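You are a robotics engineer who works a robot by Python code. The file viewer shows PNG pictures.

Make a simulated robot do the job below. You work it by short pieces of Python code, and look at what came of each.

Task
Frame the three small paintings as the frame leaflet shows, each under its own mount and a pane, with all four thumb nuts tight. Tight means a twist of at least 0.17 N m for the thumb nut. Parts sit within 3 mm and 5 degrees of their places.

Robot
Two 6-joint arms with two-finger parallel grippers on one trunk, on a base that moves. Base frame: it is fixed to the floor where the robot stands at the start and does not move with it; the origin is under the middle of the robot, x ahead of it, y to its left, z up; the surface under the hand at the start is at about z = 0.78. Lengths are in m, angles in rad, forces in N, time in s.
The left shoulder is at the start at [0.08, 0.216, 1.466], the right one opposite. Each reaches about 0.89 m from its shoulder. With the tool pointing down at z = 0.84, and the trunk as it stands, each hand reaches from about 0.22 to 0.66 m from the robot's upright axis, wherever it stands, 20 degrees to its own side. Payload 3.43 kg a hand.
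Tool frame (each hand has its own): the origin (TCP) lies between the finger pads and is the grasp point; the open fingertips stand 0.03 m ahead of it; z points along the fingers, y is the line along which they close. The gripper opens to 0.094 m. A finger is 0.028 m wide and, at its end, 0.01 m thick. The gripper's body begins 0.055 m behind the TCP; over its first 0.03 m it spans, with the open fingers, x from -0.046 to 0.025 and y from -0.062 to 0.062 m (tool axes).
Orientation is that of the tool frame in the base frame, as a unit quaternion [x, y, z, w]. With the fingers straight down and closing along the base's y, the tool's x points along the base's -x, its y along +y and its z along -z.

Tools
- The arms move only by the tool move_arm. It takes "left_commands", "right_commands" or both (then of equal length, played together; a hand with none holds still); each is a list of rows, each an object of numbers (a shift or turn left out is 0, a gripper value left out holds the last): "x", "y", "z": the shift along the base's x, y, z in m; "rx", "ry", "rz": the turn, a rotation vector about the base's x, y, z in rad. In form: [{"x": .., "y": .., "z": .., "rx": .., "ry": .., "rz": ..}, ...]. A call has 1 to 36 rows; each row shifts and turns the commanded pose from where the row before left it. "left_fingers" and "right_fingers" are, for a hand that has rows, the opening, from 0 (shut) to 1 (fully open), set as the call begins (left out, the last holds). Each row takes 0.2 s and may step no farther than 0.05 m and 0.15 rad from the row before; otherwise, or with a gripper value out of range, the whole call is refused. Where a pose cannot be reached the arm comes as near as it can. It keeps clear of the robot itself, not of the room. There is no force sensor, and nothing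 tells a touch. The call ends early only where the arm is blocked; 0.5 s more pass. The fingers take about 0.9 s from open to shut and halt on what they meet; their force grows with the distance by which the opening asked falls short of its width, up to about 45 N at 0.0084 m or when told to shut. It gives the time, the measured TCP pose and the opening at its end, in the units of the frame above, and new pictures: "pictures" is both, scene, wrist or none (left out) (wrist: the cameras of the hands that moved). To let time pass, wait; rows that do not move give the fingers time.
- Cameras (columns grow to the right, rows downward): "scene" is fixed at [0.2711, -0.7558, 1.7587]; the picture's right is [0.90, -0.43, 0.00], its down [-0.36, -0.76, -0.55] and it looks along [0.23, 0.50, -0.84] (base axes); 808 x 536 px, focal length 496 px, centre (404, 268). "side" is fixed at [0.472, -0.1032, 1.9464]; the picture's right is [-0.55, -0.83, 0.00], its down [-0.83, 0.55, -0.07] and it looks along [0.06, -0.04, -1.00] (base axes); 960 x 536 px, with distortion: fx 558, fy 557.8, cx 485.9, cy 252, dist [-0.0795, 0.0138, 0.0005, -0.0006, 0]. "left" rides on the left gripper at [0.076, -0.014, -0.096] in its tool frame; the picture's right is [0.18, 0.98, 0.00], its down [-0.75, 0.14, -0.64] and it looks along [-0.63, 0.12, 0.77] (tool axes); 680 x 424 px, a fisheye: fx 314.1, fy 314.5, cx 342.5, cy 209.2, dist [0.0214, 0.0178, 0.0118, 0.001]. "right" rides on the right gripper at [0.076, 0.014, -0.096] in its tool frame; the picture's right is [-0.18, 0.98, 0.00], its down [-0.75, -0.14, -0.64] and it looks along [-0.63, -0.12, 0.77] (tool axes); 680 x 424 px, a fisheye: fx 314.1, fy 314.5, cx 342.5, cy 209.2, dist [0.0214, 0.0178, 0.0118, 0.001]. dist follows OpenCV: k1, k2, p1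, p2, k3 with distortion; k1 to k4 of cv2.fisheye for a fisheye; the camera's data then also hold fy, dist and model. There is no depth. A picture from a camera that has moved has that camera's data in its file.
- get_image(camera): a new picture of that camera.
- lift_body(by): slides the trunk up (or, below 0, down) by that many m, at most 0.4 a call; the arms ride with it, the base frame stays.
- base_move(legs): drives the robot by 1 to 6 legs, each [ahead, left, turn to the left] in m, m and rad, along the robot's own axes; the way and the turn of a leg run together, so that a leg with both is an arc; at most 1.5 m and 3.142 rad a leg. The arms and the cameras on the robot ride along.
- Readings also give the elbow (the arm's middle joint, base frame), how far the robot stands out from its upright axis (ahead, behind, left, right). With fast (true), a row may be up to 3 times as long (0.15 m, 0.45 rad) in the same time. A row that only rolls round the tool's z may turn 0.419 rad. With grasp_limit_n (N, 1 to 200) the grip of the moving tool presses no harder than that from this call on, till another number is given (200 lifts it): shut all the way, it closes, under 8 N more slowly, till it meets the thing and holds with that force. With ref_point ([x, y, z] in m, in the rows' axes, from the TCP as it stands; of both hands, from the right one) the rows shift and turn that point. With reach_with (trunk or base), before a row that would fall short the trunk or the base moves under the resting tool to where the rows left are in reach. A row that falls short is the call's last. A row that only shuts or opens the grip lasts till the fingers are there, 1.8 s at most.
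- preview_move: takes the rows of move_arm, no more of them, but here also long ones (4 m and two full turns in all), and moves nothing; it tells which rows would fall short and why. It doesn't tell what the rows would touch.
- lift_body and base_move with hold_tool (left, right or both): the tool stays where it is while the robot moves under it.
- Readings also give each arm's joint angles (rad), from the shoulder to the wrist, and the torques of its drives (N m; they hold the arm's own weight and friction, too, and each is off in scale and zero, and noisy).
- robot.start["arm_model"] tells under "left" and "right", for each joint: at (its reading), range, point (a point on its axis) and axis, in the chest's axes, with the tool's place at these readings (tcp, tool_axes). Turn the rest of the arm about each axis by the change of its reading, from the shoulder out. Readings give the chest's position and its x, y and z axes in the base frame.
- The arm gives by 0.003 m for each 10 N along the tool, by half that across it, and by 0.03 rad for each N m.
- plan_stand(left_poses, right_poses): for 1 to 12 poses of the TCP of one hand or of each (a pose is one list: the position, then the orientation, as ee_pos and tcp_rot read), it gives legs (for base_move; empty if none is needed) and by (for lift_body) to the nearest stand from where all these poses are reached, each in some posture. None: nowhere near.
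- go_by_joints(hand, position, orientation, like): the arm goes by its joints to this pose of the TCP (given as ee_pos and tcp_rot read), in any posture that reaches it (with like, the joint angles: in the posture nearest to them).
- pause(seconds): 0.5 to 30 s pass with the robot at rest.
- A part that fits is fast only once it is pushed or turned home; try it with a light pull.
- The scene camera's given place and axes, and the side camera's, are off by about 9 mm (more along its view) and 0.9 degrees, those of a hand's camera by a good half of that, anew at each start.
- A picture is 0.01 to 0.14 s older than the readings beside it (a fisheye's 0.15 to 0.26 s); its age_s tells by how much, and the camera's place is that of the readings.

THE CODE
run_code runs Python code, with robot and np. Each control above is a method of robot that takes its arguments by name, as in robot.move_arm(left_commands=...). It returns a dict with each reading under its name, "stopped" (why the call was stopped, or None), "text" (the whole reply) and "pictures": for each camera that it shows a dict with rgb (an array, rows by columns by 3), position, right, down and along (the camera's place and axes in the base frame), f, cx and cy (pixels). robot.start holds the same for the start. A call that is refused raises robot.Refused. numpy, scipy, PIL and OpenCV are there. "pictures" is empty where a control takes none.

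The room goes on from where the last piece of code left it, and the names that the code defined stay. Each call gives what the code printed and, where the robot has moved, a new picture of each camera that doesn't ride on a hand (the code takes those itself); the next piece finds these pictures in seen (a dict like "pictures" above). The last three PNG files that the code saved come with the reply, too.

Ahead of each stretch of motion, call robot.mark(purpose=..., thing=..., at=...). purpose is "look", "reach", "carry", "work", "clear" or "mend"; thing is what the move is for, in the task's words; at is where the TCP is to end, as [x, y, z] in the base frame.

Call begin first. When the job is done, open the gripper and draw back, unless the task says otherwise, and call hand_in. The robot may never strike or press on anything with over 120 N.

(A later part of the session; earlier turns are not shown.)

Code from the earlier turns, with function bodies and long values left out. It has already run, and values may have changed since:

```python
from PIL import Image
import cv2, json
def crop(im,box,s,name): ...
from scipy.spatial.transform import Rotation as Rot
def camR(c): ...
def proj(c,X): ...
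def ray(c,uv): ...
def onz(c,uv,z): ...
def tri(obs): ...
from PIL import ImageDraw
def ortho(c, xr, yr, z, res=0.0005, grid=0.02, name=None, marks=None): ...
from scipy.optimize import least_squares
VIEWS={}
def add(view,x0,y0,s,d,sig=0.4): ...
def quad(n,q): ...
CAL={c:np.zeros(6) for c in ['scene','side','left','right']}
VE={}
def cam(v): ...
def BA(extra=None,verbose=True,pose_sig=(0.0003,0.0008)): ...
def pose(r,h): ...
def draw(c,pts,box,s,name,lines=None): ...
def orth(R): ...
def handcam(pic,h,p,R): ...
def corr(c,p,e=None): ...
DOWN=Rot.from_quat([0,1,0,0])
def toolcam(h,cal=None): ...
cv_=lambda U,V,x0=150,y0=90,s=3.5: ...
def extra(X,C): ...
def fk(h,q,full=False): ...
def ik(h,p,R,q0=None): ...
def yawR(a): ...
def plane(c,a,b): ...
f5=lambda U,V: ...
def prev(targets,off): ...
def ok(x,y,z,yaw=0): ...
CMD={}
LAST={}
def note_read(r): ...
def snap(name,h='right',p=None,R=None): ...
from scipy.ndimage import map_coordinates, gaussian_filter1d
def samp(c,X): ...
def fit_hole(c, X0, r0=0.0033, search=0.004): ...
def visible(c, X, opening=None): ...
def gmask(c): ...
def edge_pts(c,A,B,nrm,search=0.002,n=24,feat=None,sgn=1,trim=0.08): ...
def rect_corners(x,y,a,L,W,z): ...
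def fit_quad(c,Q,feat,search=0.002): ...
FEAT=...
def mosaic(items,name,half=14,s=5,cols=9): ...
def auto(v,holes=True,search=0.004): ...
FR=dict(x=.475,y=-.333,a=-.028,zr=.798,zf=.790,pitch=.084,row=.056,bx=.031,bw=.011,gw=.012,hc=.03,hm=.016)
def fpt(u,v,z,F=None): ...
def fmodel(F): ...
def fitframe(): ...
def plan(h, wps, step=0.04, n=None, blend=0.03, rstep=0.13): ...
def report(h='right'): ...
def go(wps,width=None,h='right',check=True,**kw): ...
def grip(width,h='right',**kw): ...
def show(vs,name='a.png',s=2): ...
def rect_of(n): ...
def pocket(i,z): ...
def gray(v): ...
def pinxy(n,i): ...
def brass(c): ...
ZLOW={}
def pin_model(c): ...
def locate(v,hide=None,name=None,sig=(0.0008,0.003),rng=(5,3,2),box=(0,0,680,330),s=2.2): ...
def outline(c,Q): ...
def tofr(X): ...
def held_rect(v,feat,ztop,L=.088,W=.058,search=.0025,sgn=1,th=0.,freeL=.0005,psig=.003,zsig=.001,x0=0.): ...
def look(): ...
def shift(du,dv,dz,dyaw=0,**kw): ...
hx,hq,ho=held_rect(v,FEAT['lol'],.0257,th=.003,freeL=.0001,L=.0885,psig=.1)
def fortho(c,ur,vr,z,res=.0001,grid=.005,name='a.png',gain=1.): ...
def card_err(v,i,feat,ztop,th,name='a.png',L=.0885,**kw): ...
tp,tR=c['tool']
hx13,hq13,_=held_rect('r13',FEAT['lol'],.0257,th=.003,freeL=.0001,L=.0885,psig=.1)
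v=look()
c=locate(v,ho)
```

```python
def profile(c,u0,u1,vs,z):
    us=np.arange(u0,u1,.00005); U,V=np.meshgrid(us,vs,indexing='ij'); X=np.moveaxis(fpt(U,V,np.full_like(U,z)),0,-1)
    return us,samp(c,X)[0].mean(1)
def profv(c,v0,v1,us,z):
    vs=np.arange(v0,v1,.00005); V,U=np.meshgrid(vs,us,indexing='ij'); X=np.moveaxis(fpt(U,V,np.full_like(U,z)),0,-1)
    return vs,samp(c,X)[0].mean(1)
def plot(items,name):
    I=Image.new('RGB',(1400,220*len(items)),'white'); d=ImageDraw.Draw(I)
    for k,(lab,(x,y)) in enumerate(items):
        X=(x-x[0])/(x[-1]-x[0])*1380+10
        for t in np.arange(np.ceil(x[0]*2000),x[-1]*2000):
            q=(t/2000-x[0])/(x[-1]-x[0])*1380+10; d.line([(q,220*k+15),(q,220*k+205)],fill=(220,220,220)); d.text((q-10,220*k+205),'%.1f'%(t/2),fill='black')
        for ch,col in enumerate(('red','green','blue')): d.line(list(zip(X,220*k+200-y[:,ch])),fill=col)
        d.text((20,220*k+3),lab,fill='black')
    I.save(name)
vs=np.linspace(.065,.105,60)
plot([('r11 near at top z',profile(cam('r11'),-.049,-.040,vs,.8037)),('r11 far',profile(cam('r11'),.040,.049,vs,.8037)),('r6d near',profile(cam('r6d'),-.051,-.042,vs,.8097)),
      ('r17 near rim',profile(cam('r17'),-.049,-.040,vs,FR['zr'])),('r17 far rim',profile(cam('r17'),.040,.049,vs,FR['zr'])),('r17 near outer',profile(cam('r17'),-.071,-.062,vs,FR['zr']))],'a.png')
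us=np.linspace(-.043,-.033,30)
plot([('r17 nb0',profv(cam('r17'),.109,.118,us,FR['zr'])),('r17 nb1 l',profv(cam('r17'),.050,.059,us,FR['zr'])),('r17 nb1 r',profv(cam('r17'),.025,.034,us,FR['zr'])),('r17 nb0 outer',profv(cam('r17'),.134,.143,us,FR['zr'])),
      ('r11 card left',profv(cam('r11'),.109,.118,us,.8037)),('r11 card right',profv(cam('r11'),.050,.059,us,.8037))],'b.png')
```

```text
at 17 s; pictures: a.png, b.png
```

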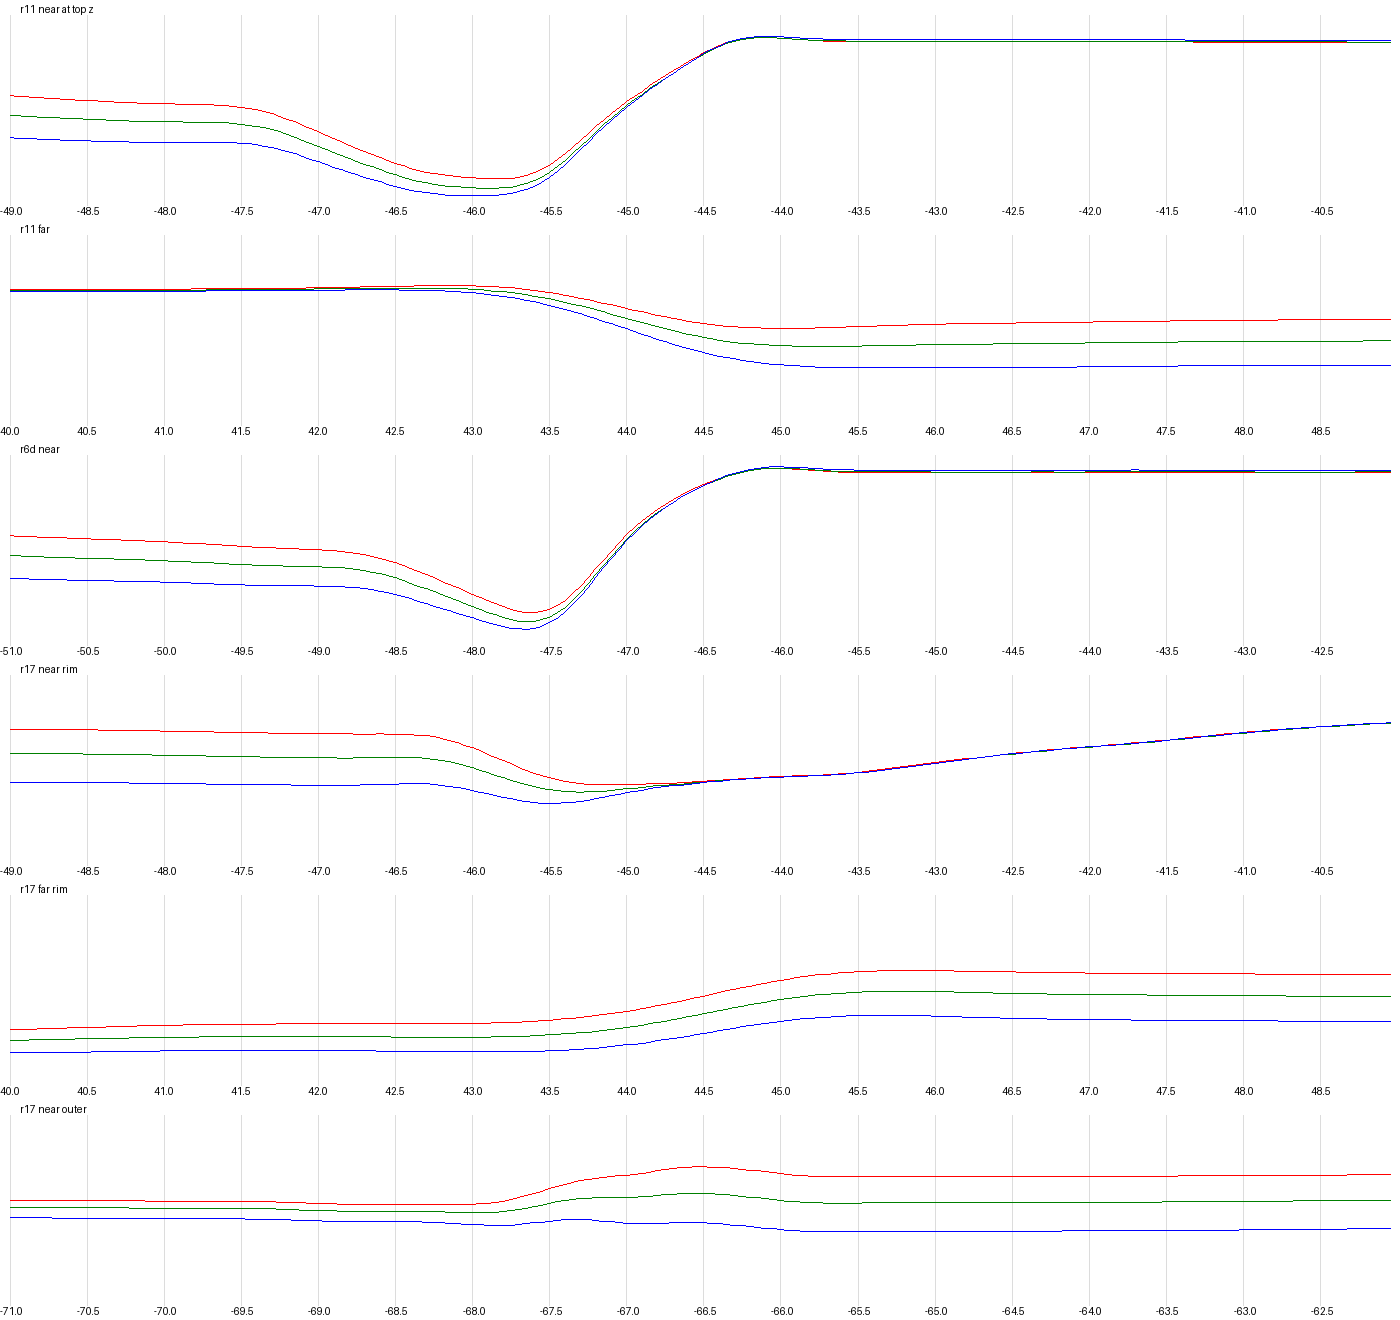

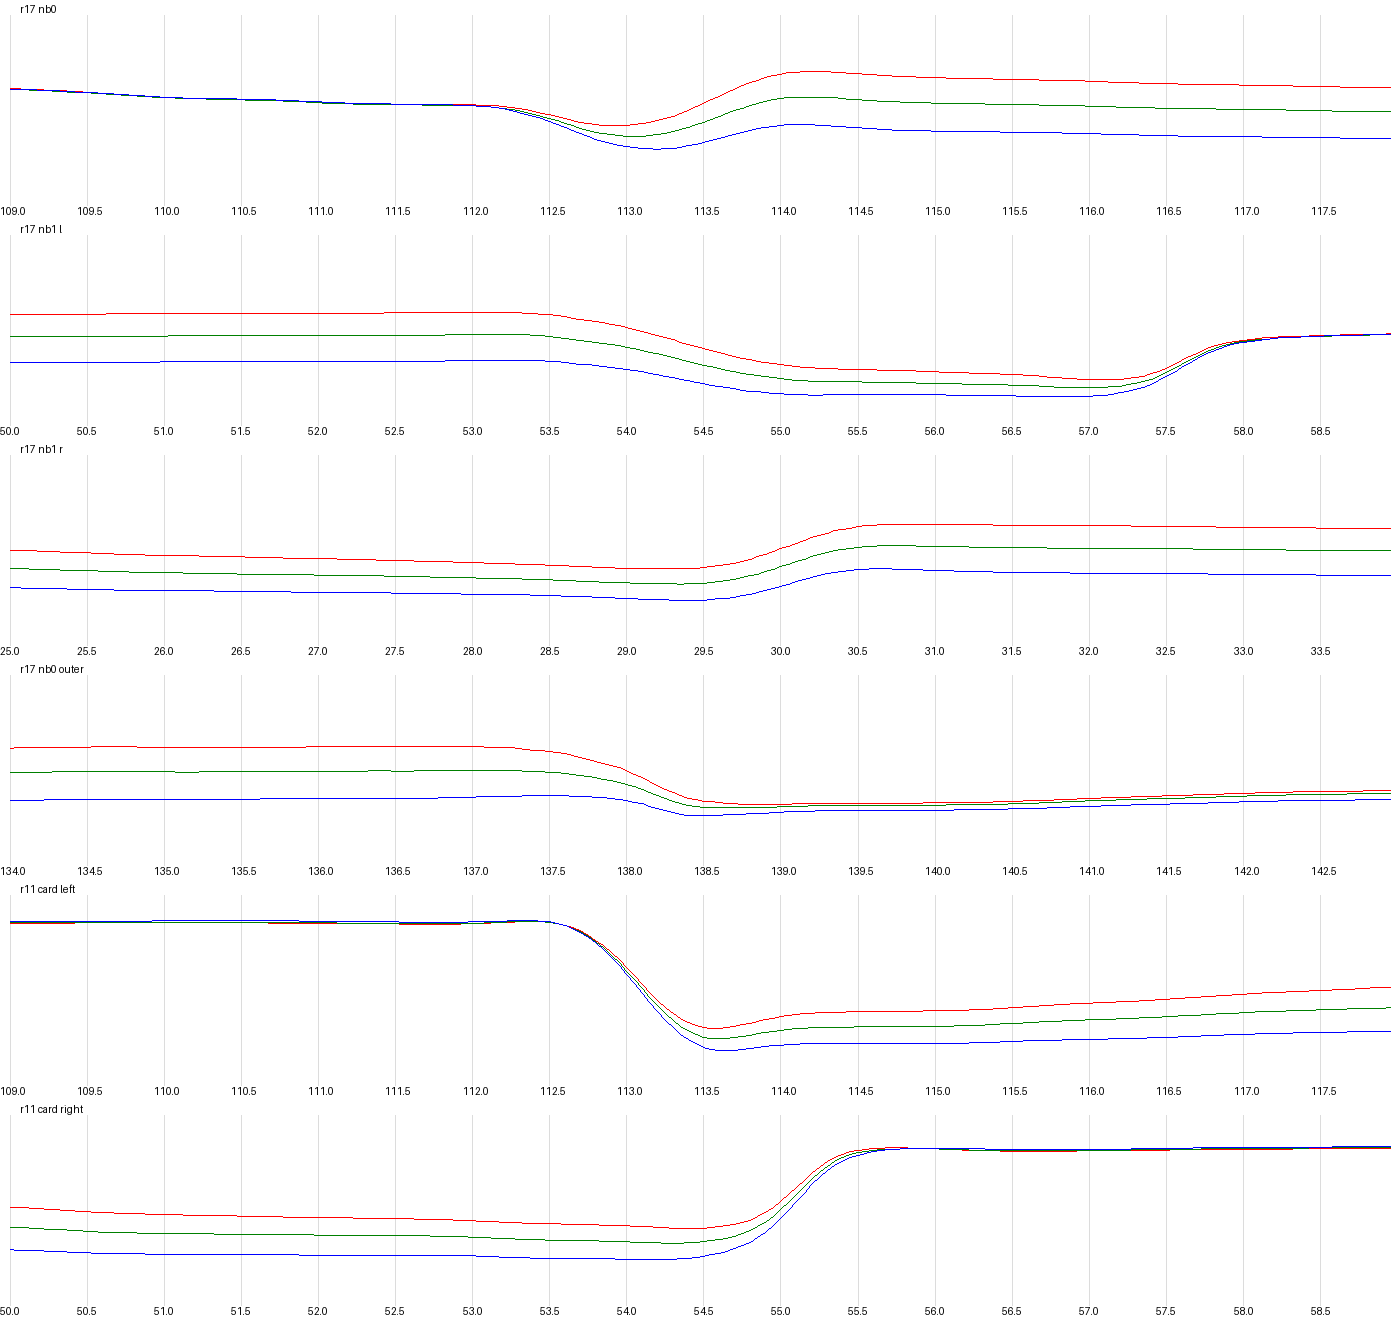

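```python
def pin_mosaic(v,name,half=30,s=7,pins=None):
    c=cam(v); M=pin_model(c); tiles=[]
    for k in pins or sorted({m[0] for m in M}):
        X=np.array([m[1] for m in M if m[0]==k])
        if visible(c,X).mean()<.5: continue
        uv=proj(c,X); x0,y0=(uv.mean(0)-half).round().astype(int)
        J=Image.fromarray(c['rgb']).crop((x0,y0,x0+2*half,y0+2*half)).resize((2*half*s,2*half*s),Image.BICUBIC); J=J.point(lambda p:min(255,int(p*1.4))); d=ImageDraw.Draw(J)
        for u in (uv-[x0,y0]+.5)*s-.5: d.ellipse([u[0]-1.5,u[1]-1.5,u[0]+1.5,u[1]+1.5],fill=(0,255,0))
        d.text((3,3),k,fill='red'); tiles.append(J)
    W=2*half*s; I=Image.new('RGB',(W*3,W*((len(tiles)+2)//3)))
    for i,J in enumerate(tiles): I.paste(J,(i%3*W,i//3*W))
    I.save(name)
pin_mosaic('r17','a.png')
locate('r2'); pin_mosaic('r2','b.png')
locate('r3'); pin_mosaic('r3','c.png')
```

```text
Traceback (most recent call last):
  File "code34", line 15, in <module>
    locate('r2'); pin_mosaic('r2','b.png')
    ~~~~~~^^^^^^
  File "code23", line 43, in locate
    print(v,'pins',sorted({m[0] for m,o in zip(M,okk) if o}),'n',okk.sum(),'mad px %.2f bias %.2f'%(np.median(np.abs(d)),so.x[6]),'| tool-cmd mm',np.round((tp-cm[0])*1e3,2),'mrad',np.round((tR*cm[1].inv()).as_rotvec()*1e3,1),'sd',np.round(np.sqrt(np.diag(cov))[:6]*1e3,2))
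                                                                                                                                                               ~~^^^
TypeError: 'NoneType' object is not subscriptable
at 17 s; pictures: a.png
```

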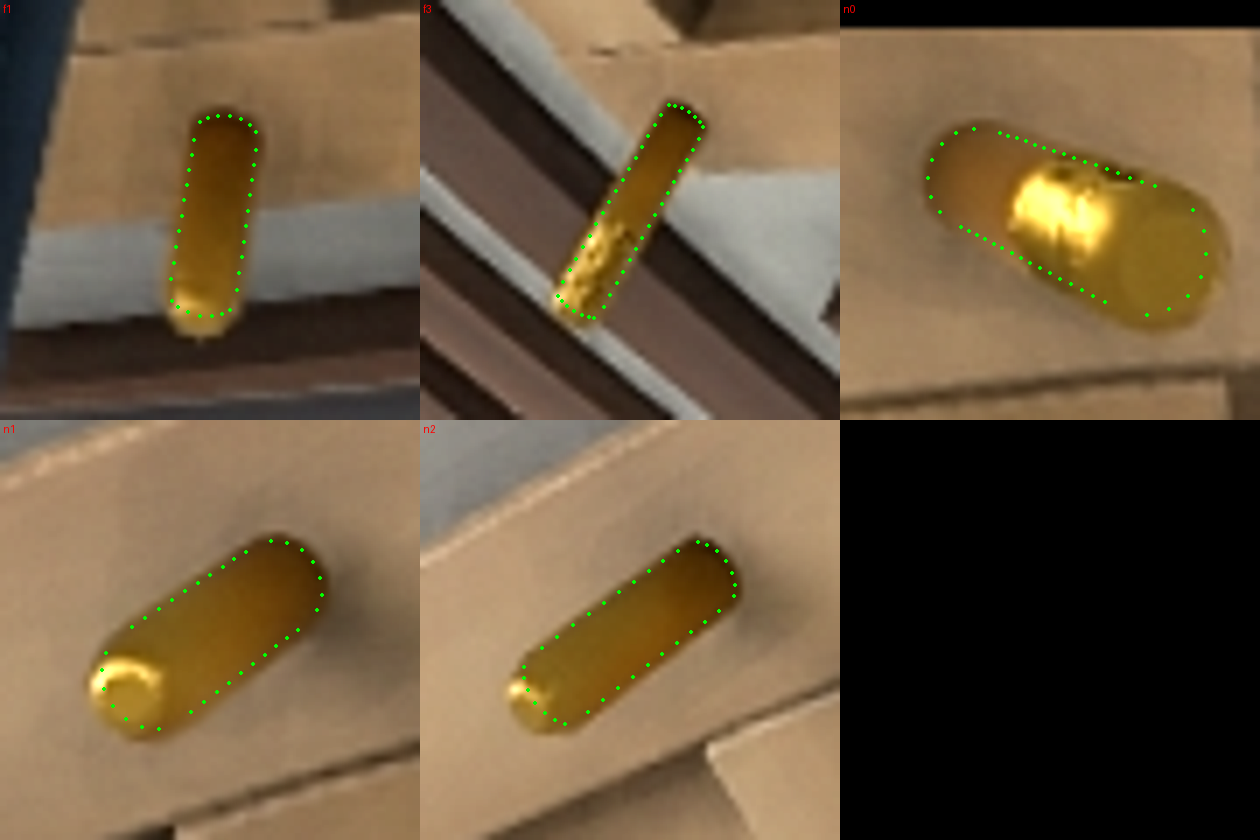

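```python
PG=dict(r0=.00275,r1=.003,hs=.0165,ht=.0185,rt=.0016,cs=.0262,ct=.027,cr=.0023,zt=.013)
FR['pitch']=.084; FR['row']=.056
def pin_specs(c):
    # (pin, kind, angle, height fraction)
    out=[]
    for n in 'fn':
        for i in range(4):
            z0=ZLOW.get((n,i),FR['zr'])
            if z0 is None: continue
            cor=i in(0,3); b=pinxy(n,i); h0=z0-FR['zr']; hs=PG['cs'] if cor else PG['hs']
            d=c['position'][:2]-b[:2]; D=np.linalg.norm(d); a0=np.arctan2(d[1],d[0]); da=np.arccos(min(.003/D,1))
            S=[]
            for s in(1,-1):
                for h in np.arange(h0+.001,hs-.0003,.0012):
                    if cor and abs(h-PG['zt'])<.002: continue
                    S.append((n,i,1 if cor and h>PG['zt'] else 0,a0+s*da,h))
            if h0<1e-4:
                for a in np.linspace(-1.2,1.2,9): S.append((n,i,2,a0+a,h0))
            if hs>h0:
                T=[(n,i,k+(2 if cor else 0),a0+np.pi+a,0) for k in(3,4) for a in np.linspace(-1.3,1.3,11)]
                ring=[(n,i,k+(2 if cor else 0),a,0) for k in(3,4) for a in np.linspace(0,6.28,40)]
                hull=cv2.convexHull(proj(c,spec_X(ring)).astype(np.float32))
                S+=[t for t,u in zip(T,proj(c,spec_X(T))) if cv2.pointPolygonTest(hull,tuple(map(float,u)),True)<.12]
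            out+=S
    return out
def spec_arr(S): return np.array([(1 if s[0]=='f' else -1,)+tuple(s[1:]) for s in S],float)
def spec_X(S,G=None,F=None):
    G=G or PG; F=F or FR; A=S if isinstance(S,np.ndarray) else spec_arr(S); k=A[:,2].astype(int)
    r=np.array([G['r0'],G['r1'],G['r0'],G['r0'],G['rt'],G['r1'],G['cr']])[k]; h=np.where(k<3,A[:,4],np.array([0,0,0,G['hs'],G['ht'],G['cs'],G['ct']])[k])
    B=fpt(A[:,0]*F['row'],(1.5-A[:,1])*F['pitch'],F['zr']+h,F).T
    return B+np.c_[r*np.cos(A[:,3]),r*np.sin(A[:,3]),0*r]
def pin_edges(c,rg_,hide=None):
    A=spec_arr(pin_specs(c)); X=spec_X(A); uv=proj(c,X); side=A[:,2]<2
    o=np.c_[np.cos(A[:,3]),np.sin(A[:,3]),0*A[:,3]]; tg=np.where(side[:,None],[0,0,1.],np.c_[-o[:,1],o[:,0],o[:,2]])
    tg=proj(c,X+1e-4*tg)-uv; ou=proj(c,X+1e-4*o)-uv
    N=np.c_[tg[:,1],-tg[:,0]]; N/=np.linalg.norm(N,axis=1,keepdims=True); N*=np.sign((N*ou).sum(1))[:,None]
    t=np.arange(-rg_,rg_+.01,.1); Q=uv[:,None]+N[:,None]*t[None,:,None]
    if rg_>2.6: f=map_coordinates(brass(c),[Q[...,1],Q[...,0]],order=1,mode='nearest'); thr=.05
    else: f=-map_coordinates(c['rgb'][...,2].astype(np.float32),[Q[...,1],Q[...,0]],order=1,mode='nearest')/100; thr=.05
    g=-gaussian_filter1d(f,6,axis=1,order=1)*10; j=g.argmax(1); w=g.max(1); E=Q[np.arange(len(Q)),j]
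    okk=visible(c,X)&(j>0)&(j<len(t)-1)&(w>thr)
    if hide is not None: okk&=np.array([cv2.pointPolygonTest(hide,tuple(map(float,u)),True)<-3 for u in uv])
    W=np.where(side,1,np.where(A[:,2]==2,.6,.7))
    return A[okk],N[okk],E[okk],W[okk]
rob=lambda d:np.sign(d)*np.sqrt(2*(np.sqrt(1+d*d)-1))
def locate(v,hide=None,name=None,sig=(0.0008,0.003),rng=(5,3,2,1.5),box=(0,0,680,330),s=2.2,quiet=False):
    c0=corr(VIEWS[v][0],CAL[VIEWS[v][1]]); gmask(c0); brass(c0); e=np.zeros(6)
    for rg_ in rng:
        A,N,E,W=pin_edges(corr(c0,np.zeros(6),e),rg_,hide); X=spec_X(A)
        so=least_squares(lambda x:np.r_[rob(((proj(corr(c0,np.zeros(6),x),X)-E)*N).sum(1)*W/.5),x/np.repeat(sig,3)],e,x_scale=.001); e=so.x
    VE[v]=e; c=cam(v); cov=np.linalg.inv(so.jac.T@so.jac); d=((proj(c,X)-E)*N).sum(1); tp,tR=c['tool']; cm=VIEWS[v][0].get('raw',[None]*5)[4] or VIEWS[v][0]['tool']
    if not quiet: print(v,'pins',' '.join(sorted({('f' if a[0]>0 else 'n')+str(int(a[1])) for a in A})),'n',len(A),'mad %.2f'%np.median(np.abs(d)),'| tool-cmd mm',np.round((tp-cm[0])*1e3,2),'mrad',np.round((tR*cm[1].inv()).as_rotvec()*1e3,1),'sd',np.round(np.sqrt(np.diag(cov))*1e3,2))
    if name:
        I=Image.fromarray(c['rgb']).crop(box); I=I.resize((int(I.width*s),int(I.height*s)),Image.LANCZOS); dr=ImageDraw.Draw(I)
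        for u in (proj(c,X)-box[:2]+.5)*s-.5: dr.ellipse([u[0]-1,u[1]-1,u[0]+1,u[1]+1],fill=(0,255,0))
        if hide is not None: dr.polygon([tuple(q) for q in (hide-np.array(box[:2])+.5)*s-.5],outline='red')
        I.save(name)
    return c
def pin_model(c):
    S=pin_specs(c); return [(s[0]+str(s[1]),X) for s,X in zip(S,spec_X(S))]
PV={'r2':None,'r3':None,'r4':None,'r6d':ho,'r11':ho,'r14':ho,'r17':ho,'right0':None,'r1':None}
def joint(PV,keys=('r0','r1','hs','ht','rt','cs','ct','cr'),fk_=('row',)):
    for rg_ in(2,1.5):
        D={v:pin_edges(cam(v),rg_,h) for v,h in PV.items()}; C0={v:corr(VIEWS[v][0],CAL['right']) for v in PV}
        n=len(keys)+len(fk_); p0=np.array([PG[k] for k in keys]+[FR[k] for k in fk_])
        def un(x): return {**PG,**dict(zip(keys,x))},{**FR,**dict(zip(fk_,x[len(keys):]))},x[n:].reshape(-1,6)
        def f(x):
            G,F,Es=un(x); r=[(x[:n]-p0)/.001]
            for v,e in zip(PV,Es):
                A,N,E,W=D[v]; r+=[rob(((proj(corr(C0[v],np.zeros(6),e),spec_X(A,G,F))-E)*N).sum(1)*W/.5),e/np.repeat((.0008,.003),3)]
            return np.concatenate(r)
        so=least_squares(f,np.r_[p0,np.concatenate([VE[v] for v in PV])],x_scale=.001); G,F,Es=un(so.x); PG.update(G); FR.update(F); VE.update(zip(PV,Es))
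    print({k:round(v*1e3,2) for k,v in PG.items()},{k:round(FR[k]*1e3,2) for k in fk_})
for rep in range(2):
    for v,h in PV.items(): locate(v,h,quiet=True)
    joint(PV)
for v,h in PV.items(): locate(v,h); print('   vs reading',np.round(VE[v]*1e3,2))
pin_mosaic('r17','a.png'); pin_mosaic('r2','b.png')
```

```text
{'r0': np.float64(2.87), 'r1': np.float64(2.92), 'hs': np.float64(15.85), 'ht': np.float64(17.79), 'rt': np.float64(1.66), 'cs': np.float64(25.44), 'ct': np.float64(26.42), 'cr': np.float64(2.08), 'zt': 13.0} {'row': np.float64(55.81)}
{'r0': np.float64(2.87), 'r1': np.float64(2.93), 'hs': np.float64(15.79), 'ht': np.float64(17.64), 'rt': np.float64(1.8), 'cs': np.float64(25.3), 'ct': np.float64(26.41), 'cr': np.float64(2.0), 'zt': 13.0} {'row': np.float64(55.81)}
r2 pins f0 f1 f2 f3 n 210 mad 0.18 | tool-cmd mm [-0.46  0.49 -0.32] mrad [ 1.2 -2.   1. ] sd [0.25 0.16 0.27 1.52 2.46 0.47]
   vs reading [-0.46  0.49 -0.32  1.18 -2.01  1.04]
r3 pins f0 f1 f2 f3 n0 n1 n 241 mad 0.14 | tool-cmd mm [-0.7  -0.45  0.6 ] mrad [-1.  -1.5  2. ] sd [0.16 0.18 0.29 1.07 1.46 0.55]
   vs reading [-0.57 -0.01 -0.91  0.94 -3.01 -0.15]
r4 pins f0 f1 f2 n0 n 130 mad 0.29 | tool-cmd mm [1.23 1.   0.7 ] mrad [-3.2  5.1  0.5] sd [0.26 0.27 0.34 1.44 1.79 0.87]
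   vs reading [ 0.58  0.66  0.44 -0.79  1.81 -1.88]
r6d pins f1 f2 f3 n0 n1 n2 n 294 mad 0.16 | tool-cmd mm [-1.02 -1.18  0.21] mrad [ 1.3 -1.4  2.3] sd [0.04 0.05 0.12 1.03 1.07 0.3 ]
   vs reading [ 0.59 -0.18 -0.03 -0.65 -0.25 -0.09]
r11 pins f1 f2 f3 n0 n1 n2 n 286 mad 0.19 | tool-cmd mm [-1.22 -1.08  1.01] mrad [ 2.3 -0.6  4.3] sd [0.03 0.05 0.11 0.96 1.05 0.28]
   vs reading [-1.24 -0.4   1.29  0.39  0.3   0.25]
r14 pins f1 f2 f3 n0 n1 n2 n 271 mad 0.17 | tool-cmd mm [-0.15 -0.34 -2.28] mrad [-0.2 -4.6  4.9] sd [0.03 0.04 0.12 0.97 1.05 0.28]
   vs reading [-0.36 -0.59 -1.09 -0.86 -1.61 -0.99]
r17 pins f0 f1 f2 f3 n0 n1 n2 n 274 mad 0.18 | tool-cmd mm [ 0.25 -0.06  1.62] mrad [ 1.3 -2.7 -1.7] sd [0.03 0.04 0.11 0.89 1.09 0.28]
   vs reading [ 0.93 -0.73 -0.7  -0.39 -1.47  0.09]
right0 pins f0 f1 n0 n1 n2 n3 n 327 mad 0.17 | tool-cmd mm [ 0.6   0.81 -0.09] mrad [-1.7  1.6  1.2] sd [0.37 0.3  0.28 1.49 1.89 0.59]
   vs reading [ 0.6   0.81 -0.09 -1.73  1.63  1.16]
r1 pins f0 f1 f2 f3 n 213 mad 0.12 | tool-cmd mm [-0.69 -0.2  -0.13] mrad [ 0.6  1.1 -1. ] sd [0.44 0.36 0.37 1.86 2.3  0.6 ]
   vs reading [-0.69 -0.2  -0.13  0.6   1.08 -1.01]
at 17 s; pictures: a.png, b.png
```

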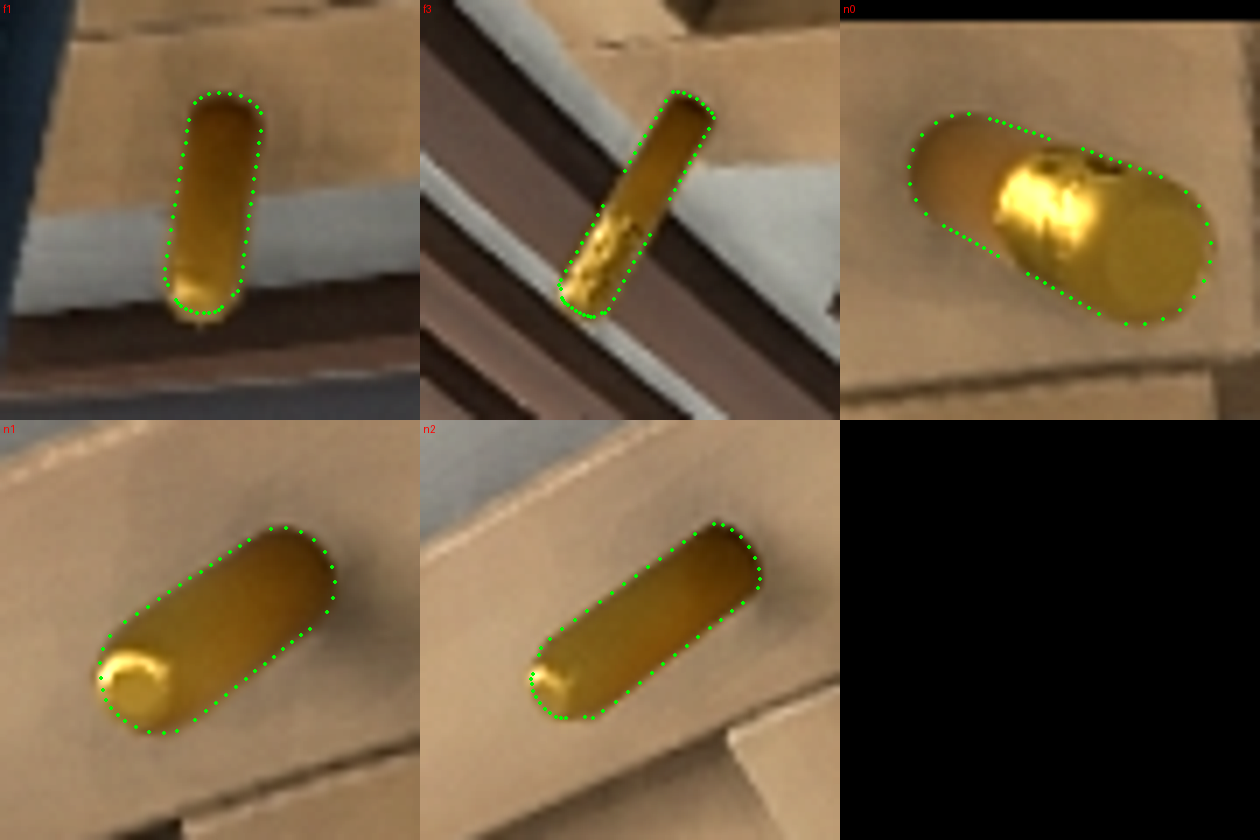

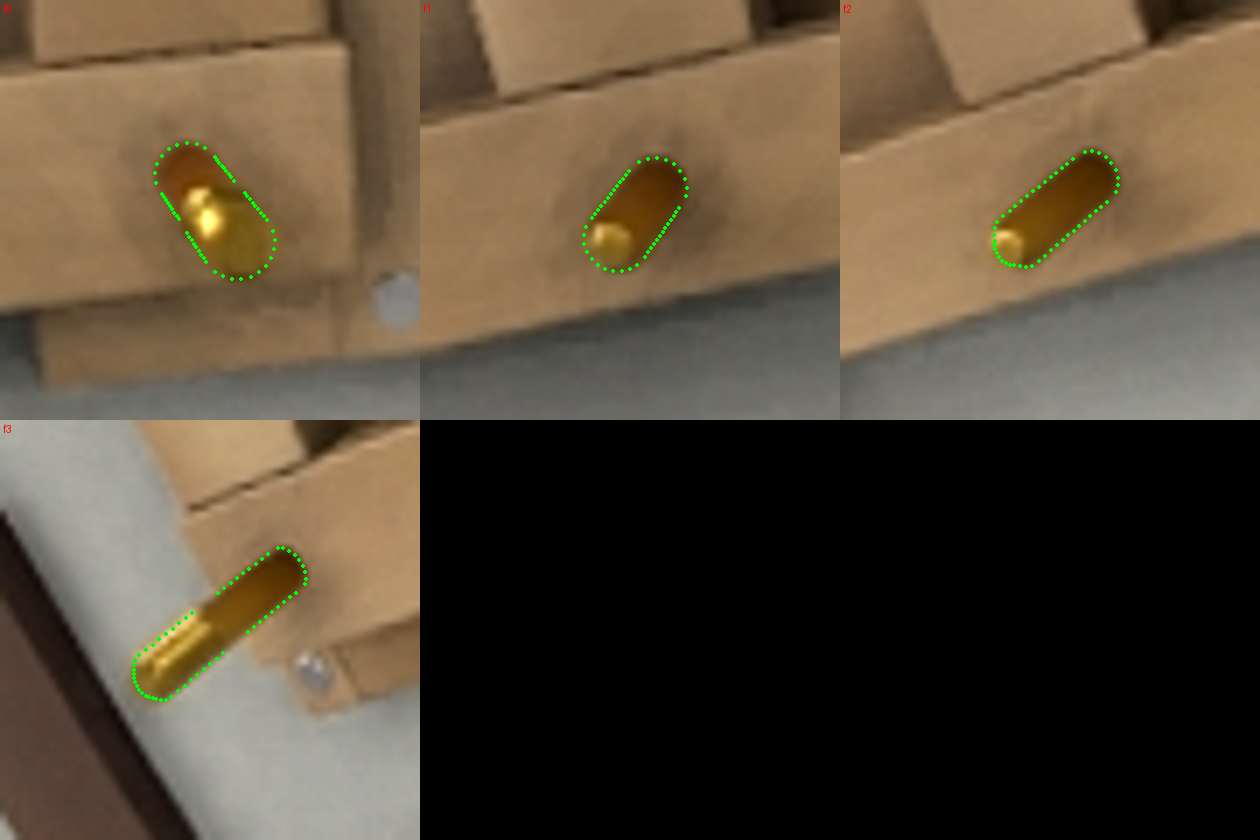

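```python
def edge_at(x,y,ch=0,sgn=1):
    g=sgn*gaussian_filter1d(y[:,ch],4,order=1); return x[g.argmax()]*1e3
for v in('r17','r14','r11','r6d'):
    c=cam(v); vs=np.linspace(-.02,.02,50); us=np.linspace(-.043,-.033,30)
    print(v,'near inner (pocket 1) %.2f'%edge_at(*profile(c,-.047,-.043,vs,FR['zr']),0,-1),'near inner (pocket 0) %.2f'%edge_at(*profile(c,-.047,-.0452,vs+.084,FR['zr']),0,-1),'near outer %.2f'%edge_at(*profile(c,-.069,-.065,vs+.01,FR['zr']),0,1),
      'far inner %.2f'%edge_at(*profile(c,.042,.048,vs+.084 if v=='r17' else vs*.5-.08,FR['zr']),0,1),
      'nb0 %.2f'%edge_at(*profv(c,.1125,.115,us,FR['zr']),0,1),'nb0 out %.2f'%edge_at(*profv(c,.136,.140,us,FR['zr']),0,-1),'nb1 %.2f'%edge_at(*profv(c,.052,.056,us,FR['zr']),0,-1),'%.2f'%edge_at(*profv(c,.028,.032,us,FR['zr']),0,1))
c=cam('r2'); print('r2 far inner %.2f'%edge_at(*profile(c,.042,.048,vs+.084,FR['zr']),0,1),'far outer %.2f'%edge_at(*profile(c,.064,.070,vs+.084,FR['zr']),0,-1))
for v in('r11','r12'): card_err(v,0,FEAT['lol'],.0257,.003,name=None)
```

```text
r17 near inner (pocket 1) -45.30 near inner (pocket 0) -45.70 near outer -66.65 far inner 44.95 nb0 113.50 nb0 out 138.05 nb1 54.35 30.05
r14 near inner (pocket 1) -45.30 near inner (pocket 0) -45.75 near outer -66.70 far inner 44.55 nb0 113.65 nb0 out 137.90 nb1 54.35 30.15
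r11 near inner (pocket 1) -45.30 near inner (pocket 0) -45.65 near outer -66.70 far inner 44.30 nb0 114.55 nb0 out 138.05 nb1 53.95 30.05
r6d near inner (pocket 1) -45.35 near inner (pocket 0) -45.60 near outer -66.70 far inner 44.55 nb0 113.90 nb0 out 137.75 nb1 55.20 29.95
r2 far inner 45.00 far outer 66.40
held: xyz mm [ 0.93 -0.3  25.8 ] yaw,pitch mrad [-0.7 -2.1] L,W [88.48 58.02] n [(0, 30), (1, 17), (2, 30), (3, 10)] rms 0.40
r11 pins f1 f2 f3 n0 n1 n2 n 286 mad 0.19 | tool-cmd mm [-1.22 -1.08  1.01] mrad [ 2.3 -0.6  4.3] sd [0.03 0.05 0.11 0.96 1.05 0.28]
card off: u -0.01 v 0.03 top 803.7 yaw 3.0 | tip z 799.5 | near u,z [-44.2 803.6] far [ 44.2 803.8]
held: xyz mm [ 0.62 -0.34 25.81] yaw,pitch mrad [  0.9 -45.6] L,W [88.49 58.  ] n [(0, 30), (1, 17), (2, 30), (3, 11)] rms 0.27
r12 pins f1 f2 f3 n0 n1 n2 n 274 mad 0.16 | tool-cmd mm [-0.54 -0.85  3.67] mrad [  1.7 -10.3   6. ] sd [0.03 0.04 0.11 0.97 1.03 0.28]
card off: u 1.43 v 0.02 top 798.4 yaw 0.9 | tip z 794.2 | near u,z [-42.7 795.9] far [ 45.6 800.8]
at 17 s; pictures: none, as the robot has not moved
```

```python
ZT=.872
def tiltR(pitch,yaw=None): return Rot.from_rotvec([0,0,FR['a'] if yaw is None else yaw])*Rot.from_rotvec([0,pitch,0])*DOWN
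def pick_card(thing,xy,yaw,z,width=.072,force=14):
    p=CMD['right'][0]; robot.mark(purpose='reach',thing=thing,at=[xy[0],xy[1],z])
    go([([p[0],p[1],ZT],None),([xy[0],xy[1],ZT],yawR(yaw)),([xy[0],xy[1],z],None)],width=width)
    v0=look(); grip(0,grasp_limit_n=force); return v0
def carry_card(thing,i,z=.837,pitch=-.04,du=0.,dv=0.):
    p=CMD['right'][0]; t=fpt(du,(1-i)*FR['pitch']+dv,z); robot.mark(purpose='carry',thing=thing,at=[t[0],t[1],.823])
    go([([p[0],p[1],ZT],None),([t[0],t[1],ZT],tiltR(pitch)),(t,None)])
    return look()
C,L,W,a=rect_of('cone')
v0=pick_card('the cone painting',C[:2],FR['a'],.8203)
held_rect(v0,FEAT['cone'],.0257,th=.003,L=.0885,freeL=.0001,psig=.05)
assert .055<LAST['right_opening']<.059
v=carry_card('the cone painting',1,du=.0005,dv=.0015)
e=card_err(v,1,FEAT['cone'],.0257,.003)
```

```text
t 18.5 right at [ 0.4784 -0.1167  0.818 ] err mm [-0.8 -0.4 -2.3] mrad [-2. -2. -2.] open 0.0722 chest z 1.3755 tq [0.28, 4.1, 0.76, 7.24, 0.03, 0.12, 0.01]
t 20.1 right at [ 0.4786 -0.1166  0.8183] err mm [-0.6 -0.3 -2. ] mrad [-2. -2. -2.] open 0.0573 chest z 1.3755 tq [-0.24, 4.03, 0.9, 6.94, -0.01, 0.14, 0.07]
held: xyz mm [ 0.11  0.73 24.44] yaw,pitch mrad [ 0.7 -0.8] L,W [88.52 57.99] n [(0, 30), (1, 30), (2, 30), (3, 30)] rms 0.39
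t 22.6 right at [ 0.4765 -0.3266  0.8362] err mm [ 0.2  0.9 -0.8] mrad [0.6 2.  2. ] open 0.0573 chest z 1.3755 tq [-0.61, 3.06, 0.77, 6.67, -0.16, 0.16, 0.1]
held: xyz mm [ 0.02 -0.3  23.66] yaw,pitch mrad [-5.5  0.6] L,W [88.51 58.02] n [(0, 30), (1, 18), (2, 30), (3, 10)] rms 0.37
r19 pins f0 f2 f3 n0 n1 n2 n3 n 336 mad 0.20 | tool-cmd mm [-0.2   0.21 -0.86] mrad [ 1.6 -3.   0.4] sd [0.03 0.05 0.06 0.61 0.96 0.21]
card off: u 1.29 v 1.45 top 812.5 yaw 5.8 | tip z 806.2 | near u,z [-42.9 810.6] far [ 45.5 814.4]
at 23 s; pictures: scene, side, a.png
```

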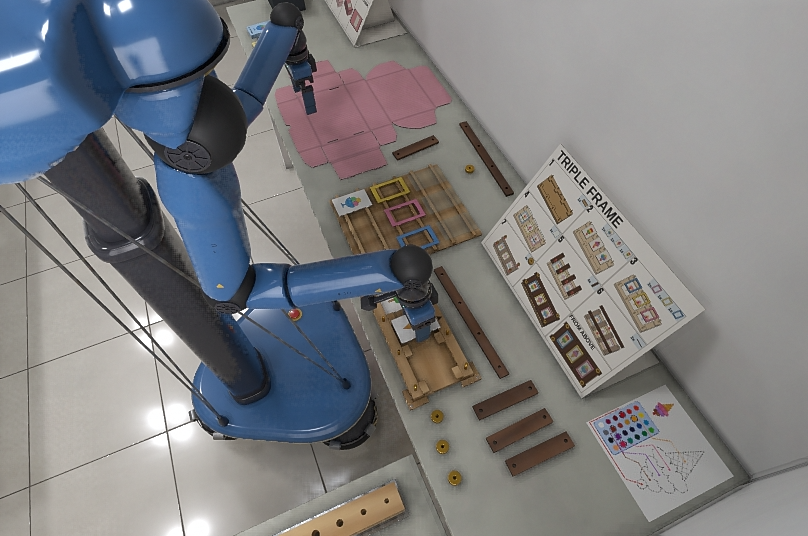

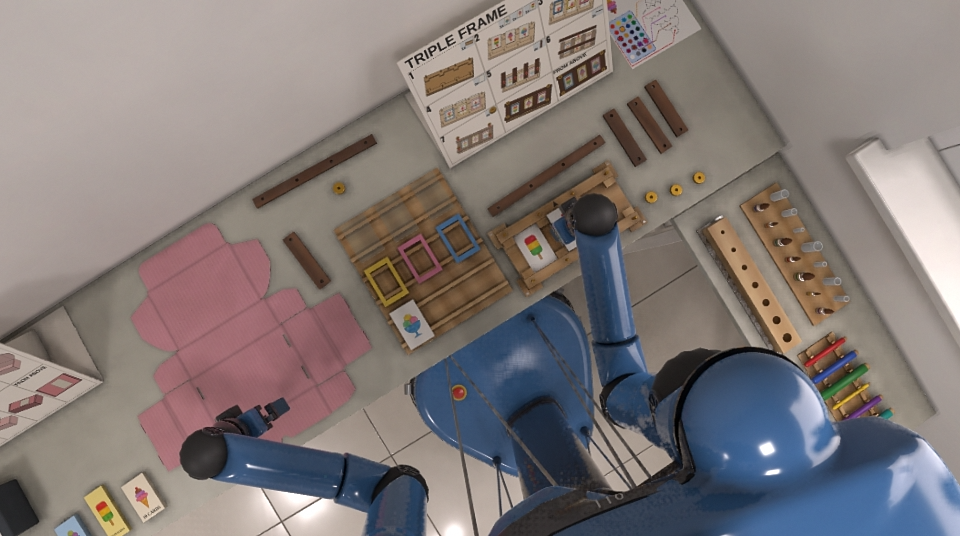

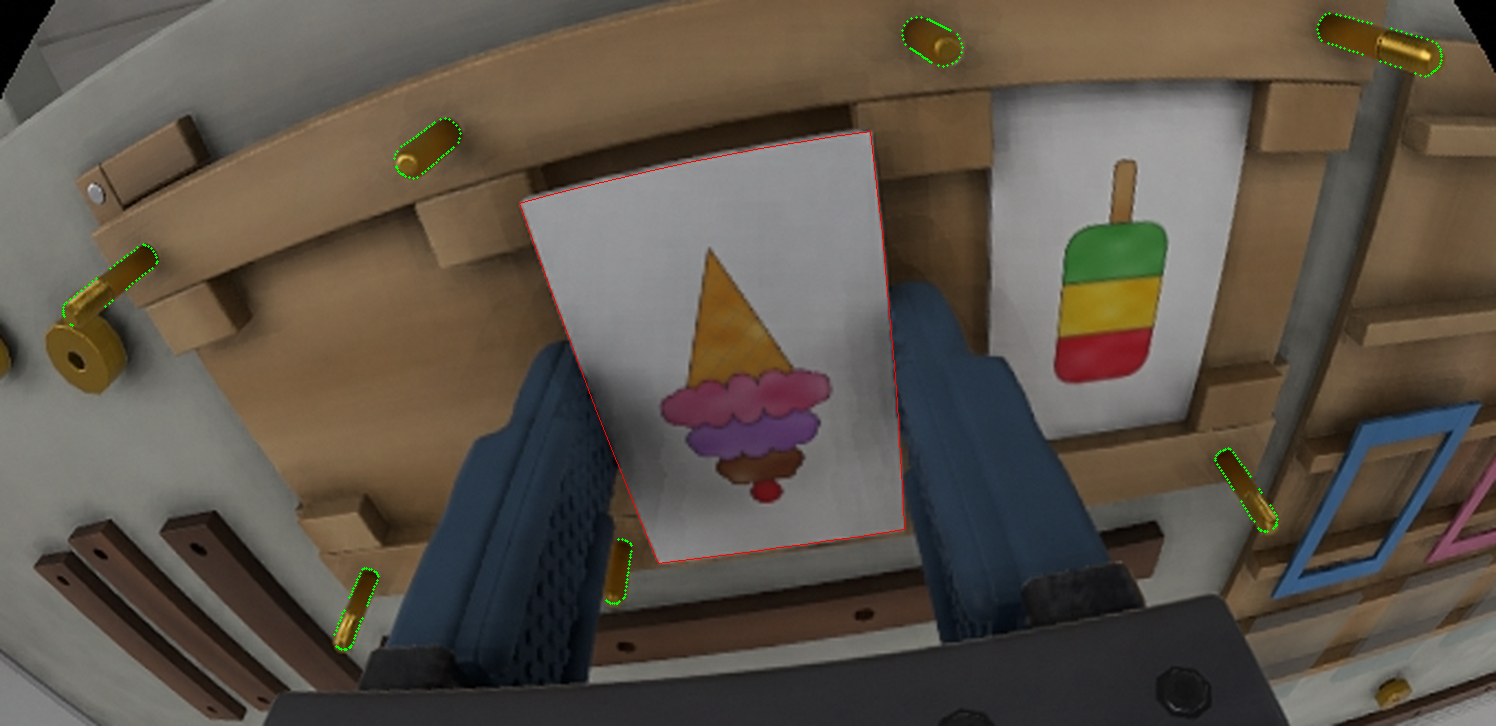

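```python
shift(-.0008,-.0015,-.0084,-.005,n=3)
v=look(); e=card_err(v,1,FEAT['cone'],.0237,.003,name=None)
```

```text
t 23.7 right at [ 0.4749 -0.3277  0.8287] err mm [-0.6  1.3  0.1] mrad [0.6 2.  7. ] open 0.0573 chest z 1.3754 tq [-0.27, 3.95, 0.78, 6.79, -0.08, 0.22, 0.09]
held: xyz mm [-0.11 -0.3  23.59] yaw,pitch mrad [-4.6  3.3] L,W [88.5 58. ] n [(0, 30), (1, 18), (2, 30), (3, 8)] rms 0.50
r20 pins f0 f2 f3 n0 n1 n2 n3 n 341 mad 0.22 | tool-cmd mm [-0.01 -0.13  0.12] mrad [ 0.5 -3.2  5.7] sd [0.03 0.04 0.06 0.58 0.93 0.21]
card off: u 0.83 v -0.41 top 805.2 yaw 5.3 | tip z 798.7 | near u,z [-43.4 803.4] far [ 45.  806.9]
at 24 s; pictures: scene, side
```

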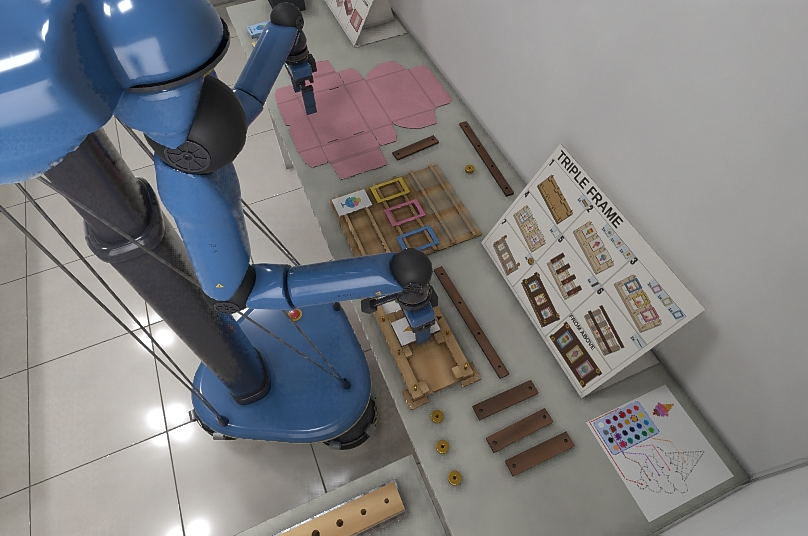

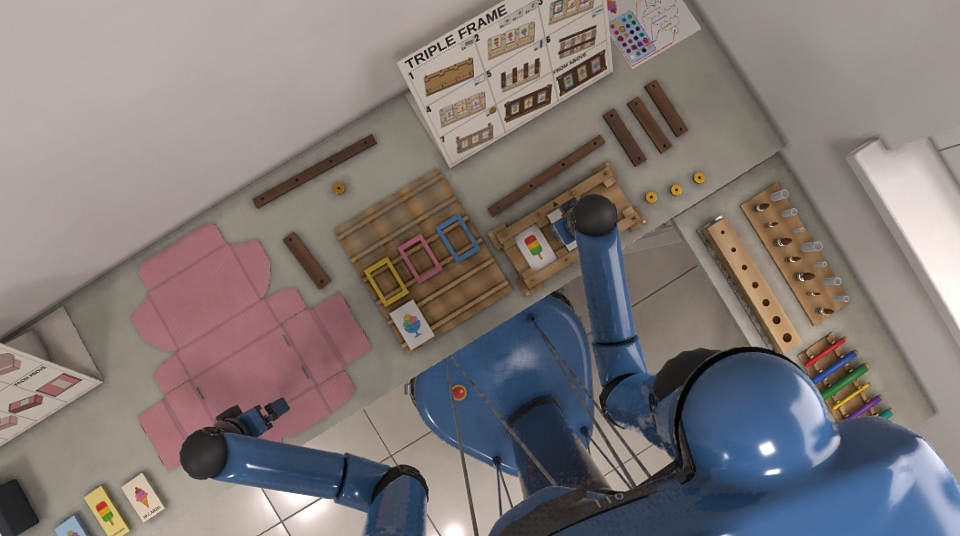

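```python
shift(-.0003,.0004,-.0017,-.003,n=1)
v=look(); e=card_err(v,1,FEAT['cone'],.0237,.003,name=None)
fortho(cam(v),(-.065,-.015),(-.06,.06),FR['zr'],name='a.png');
```

```text
t 24.2 right at [ 0.4733 -0.3274  0.826 ] err mm [-1.9  1.2 -0.9] mrad [-1.2  2.  -2. ] open 0.0573 chest z 1.3754 tq [-0.3, 3.18, 0.75, 7.19, -0.02, 0.15, 0.03]
held: xyz mm [-0.14 -0.31 23.61] yaw,pitch mrad [-4.3  3.3] L,W [88.5 58. ] n [(0, 30), (1, 18), (2, 30), (3, 8)] rms 0.56
r21 pins f0 f2 f3 n0 n1 n2 n3 n 334 mad 0.20 | tool-cmd mm [ 0.51 -0.55  0.26] mrad [ 0.4 -2.8 -0.7] sd [0.03 0.04 0.06 0.61 0.94 0.2 ]
card off: u 1.07 v -0.45 top 803.6 yaw -4.4 | tip z 797.2 | near u,z [-43.1 801.8] far [ 45.3 805.3]
at 24 s; pictures: scene, side, a.png
```

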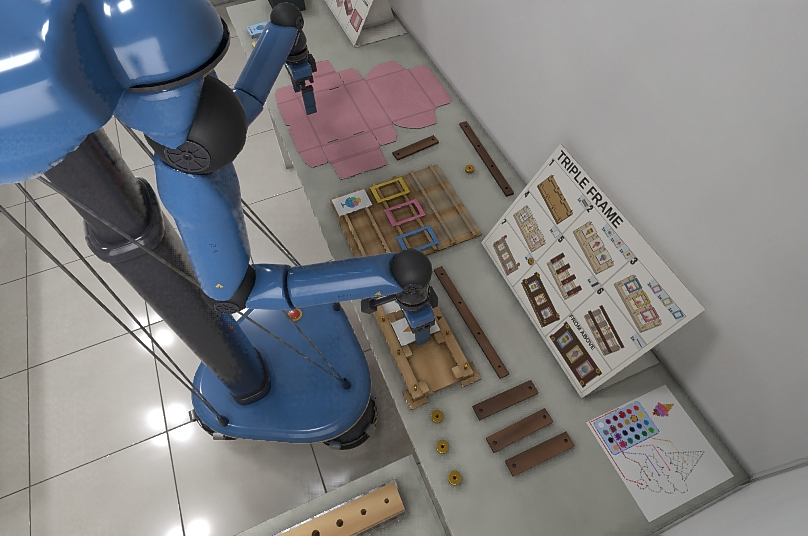

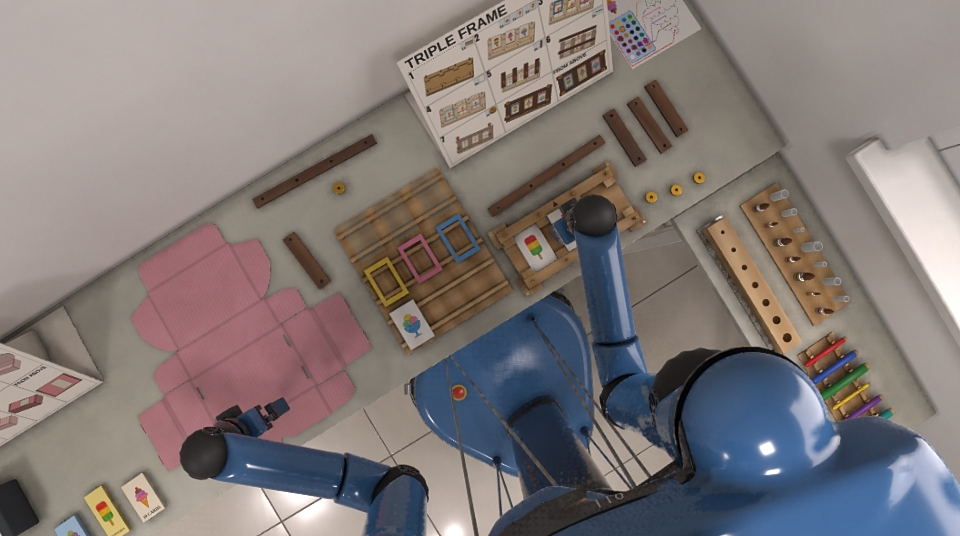

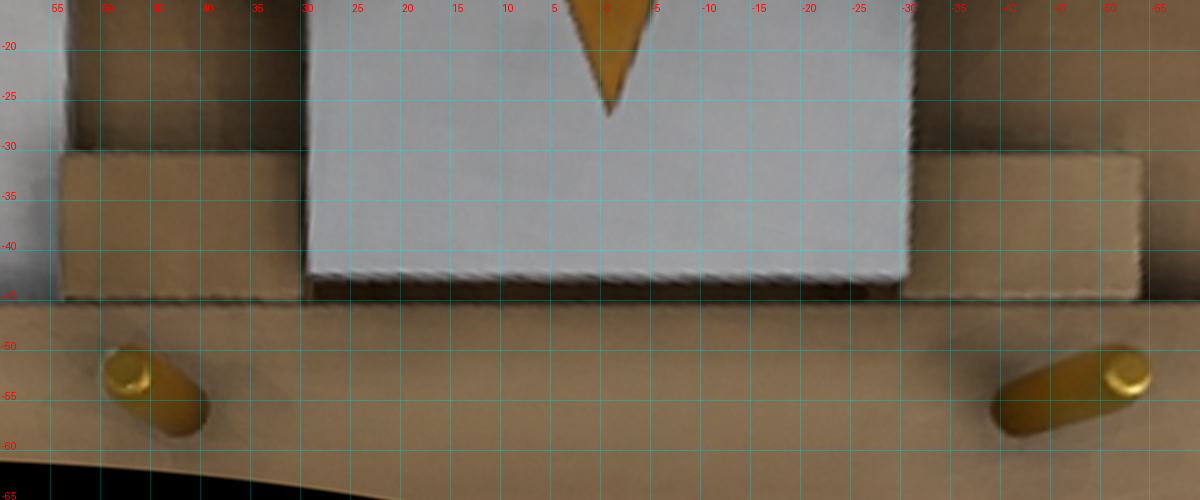

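```python
def card_moves(steps,zc=.0255,n=None):
    # steps: (du,dv,dz,dpitch,dyaw) of the card's middle from where it is now, one row or more each
    p0,R0=CMD['right']; F=Rot.from_rotvec([0,0,FR['a']]); ref=p0+R0.apply([0,0,zc]); rows=[]; pp,Rp=p0,R0
    for du,dv,dz,dp,dy in steps:
        R=Rot.from_rotvec(F.apply([0,dp,dy]))*R0; p=ref+F.apply([du,dv,dz])-R.apply([0,0,zc])
        rows.append(dict(zip(['x','y','z','rx','ry','rz'],map(float,np.r_[p-pp,(R*Rp.inv()).as_rotvec()])))); pp,Rp=p,R
    r=robot.move_arm(right_commands=rows); CMD['right']=(pp,Rp); note_read(r); report()
    if r['stopped']: raise RuntimeError(r['text'])
card_moves([(-.0006,.0003,-.0022,0,0),(-.0022,.0007,-.0026,0,0),(-.0022,.0007,-.0042,.02,0),(-.0019,.0007,-.006,.035,0)])
v=look(); e=card_err(v,1,FEAT['cone'],.0237,.003,name=None)
fortho(cam(v),(-.07,.07),(-.06,.06),FR['zr'],name='a.png');
```

```text
t 25.3 right at [ 0.4741 -0.3274  0.8221] err mm [-0.1  0.5  1.2] mrad [-1.6 -1.  -0. ] open 0.0573 chest z 1.3756 tq [-0.53, 2.13, 0.76, 5.3, -0.1, -0.2, 0.07]
held: xyz mm [-0.61 -0.35 23.83] yaw,pitch mrad [-4.5  8.8] L,W [88.48 58.02] n [(0, 30), (1, 17), (2, 30), (3, 10)] rms 0.29
r22 pins f0 f2 f3 n0 n1 n2 n3 n 321 mad 0.22 | tool-cmd mm [ 0.61 -0.78  1.48] mrad [  1.7 -12.9   2. ] sd [0.02 0.04 0.06 0.68 1.01 0.2 ]
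card off: u 0.06 v 0.03 top 798.6 yaw -1.5 | tip z 792.4 | near u,z [-44.2 798.2] far [ 44.3 799. ]
at 25 s; pictures: scene, side, a.png
```

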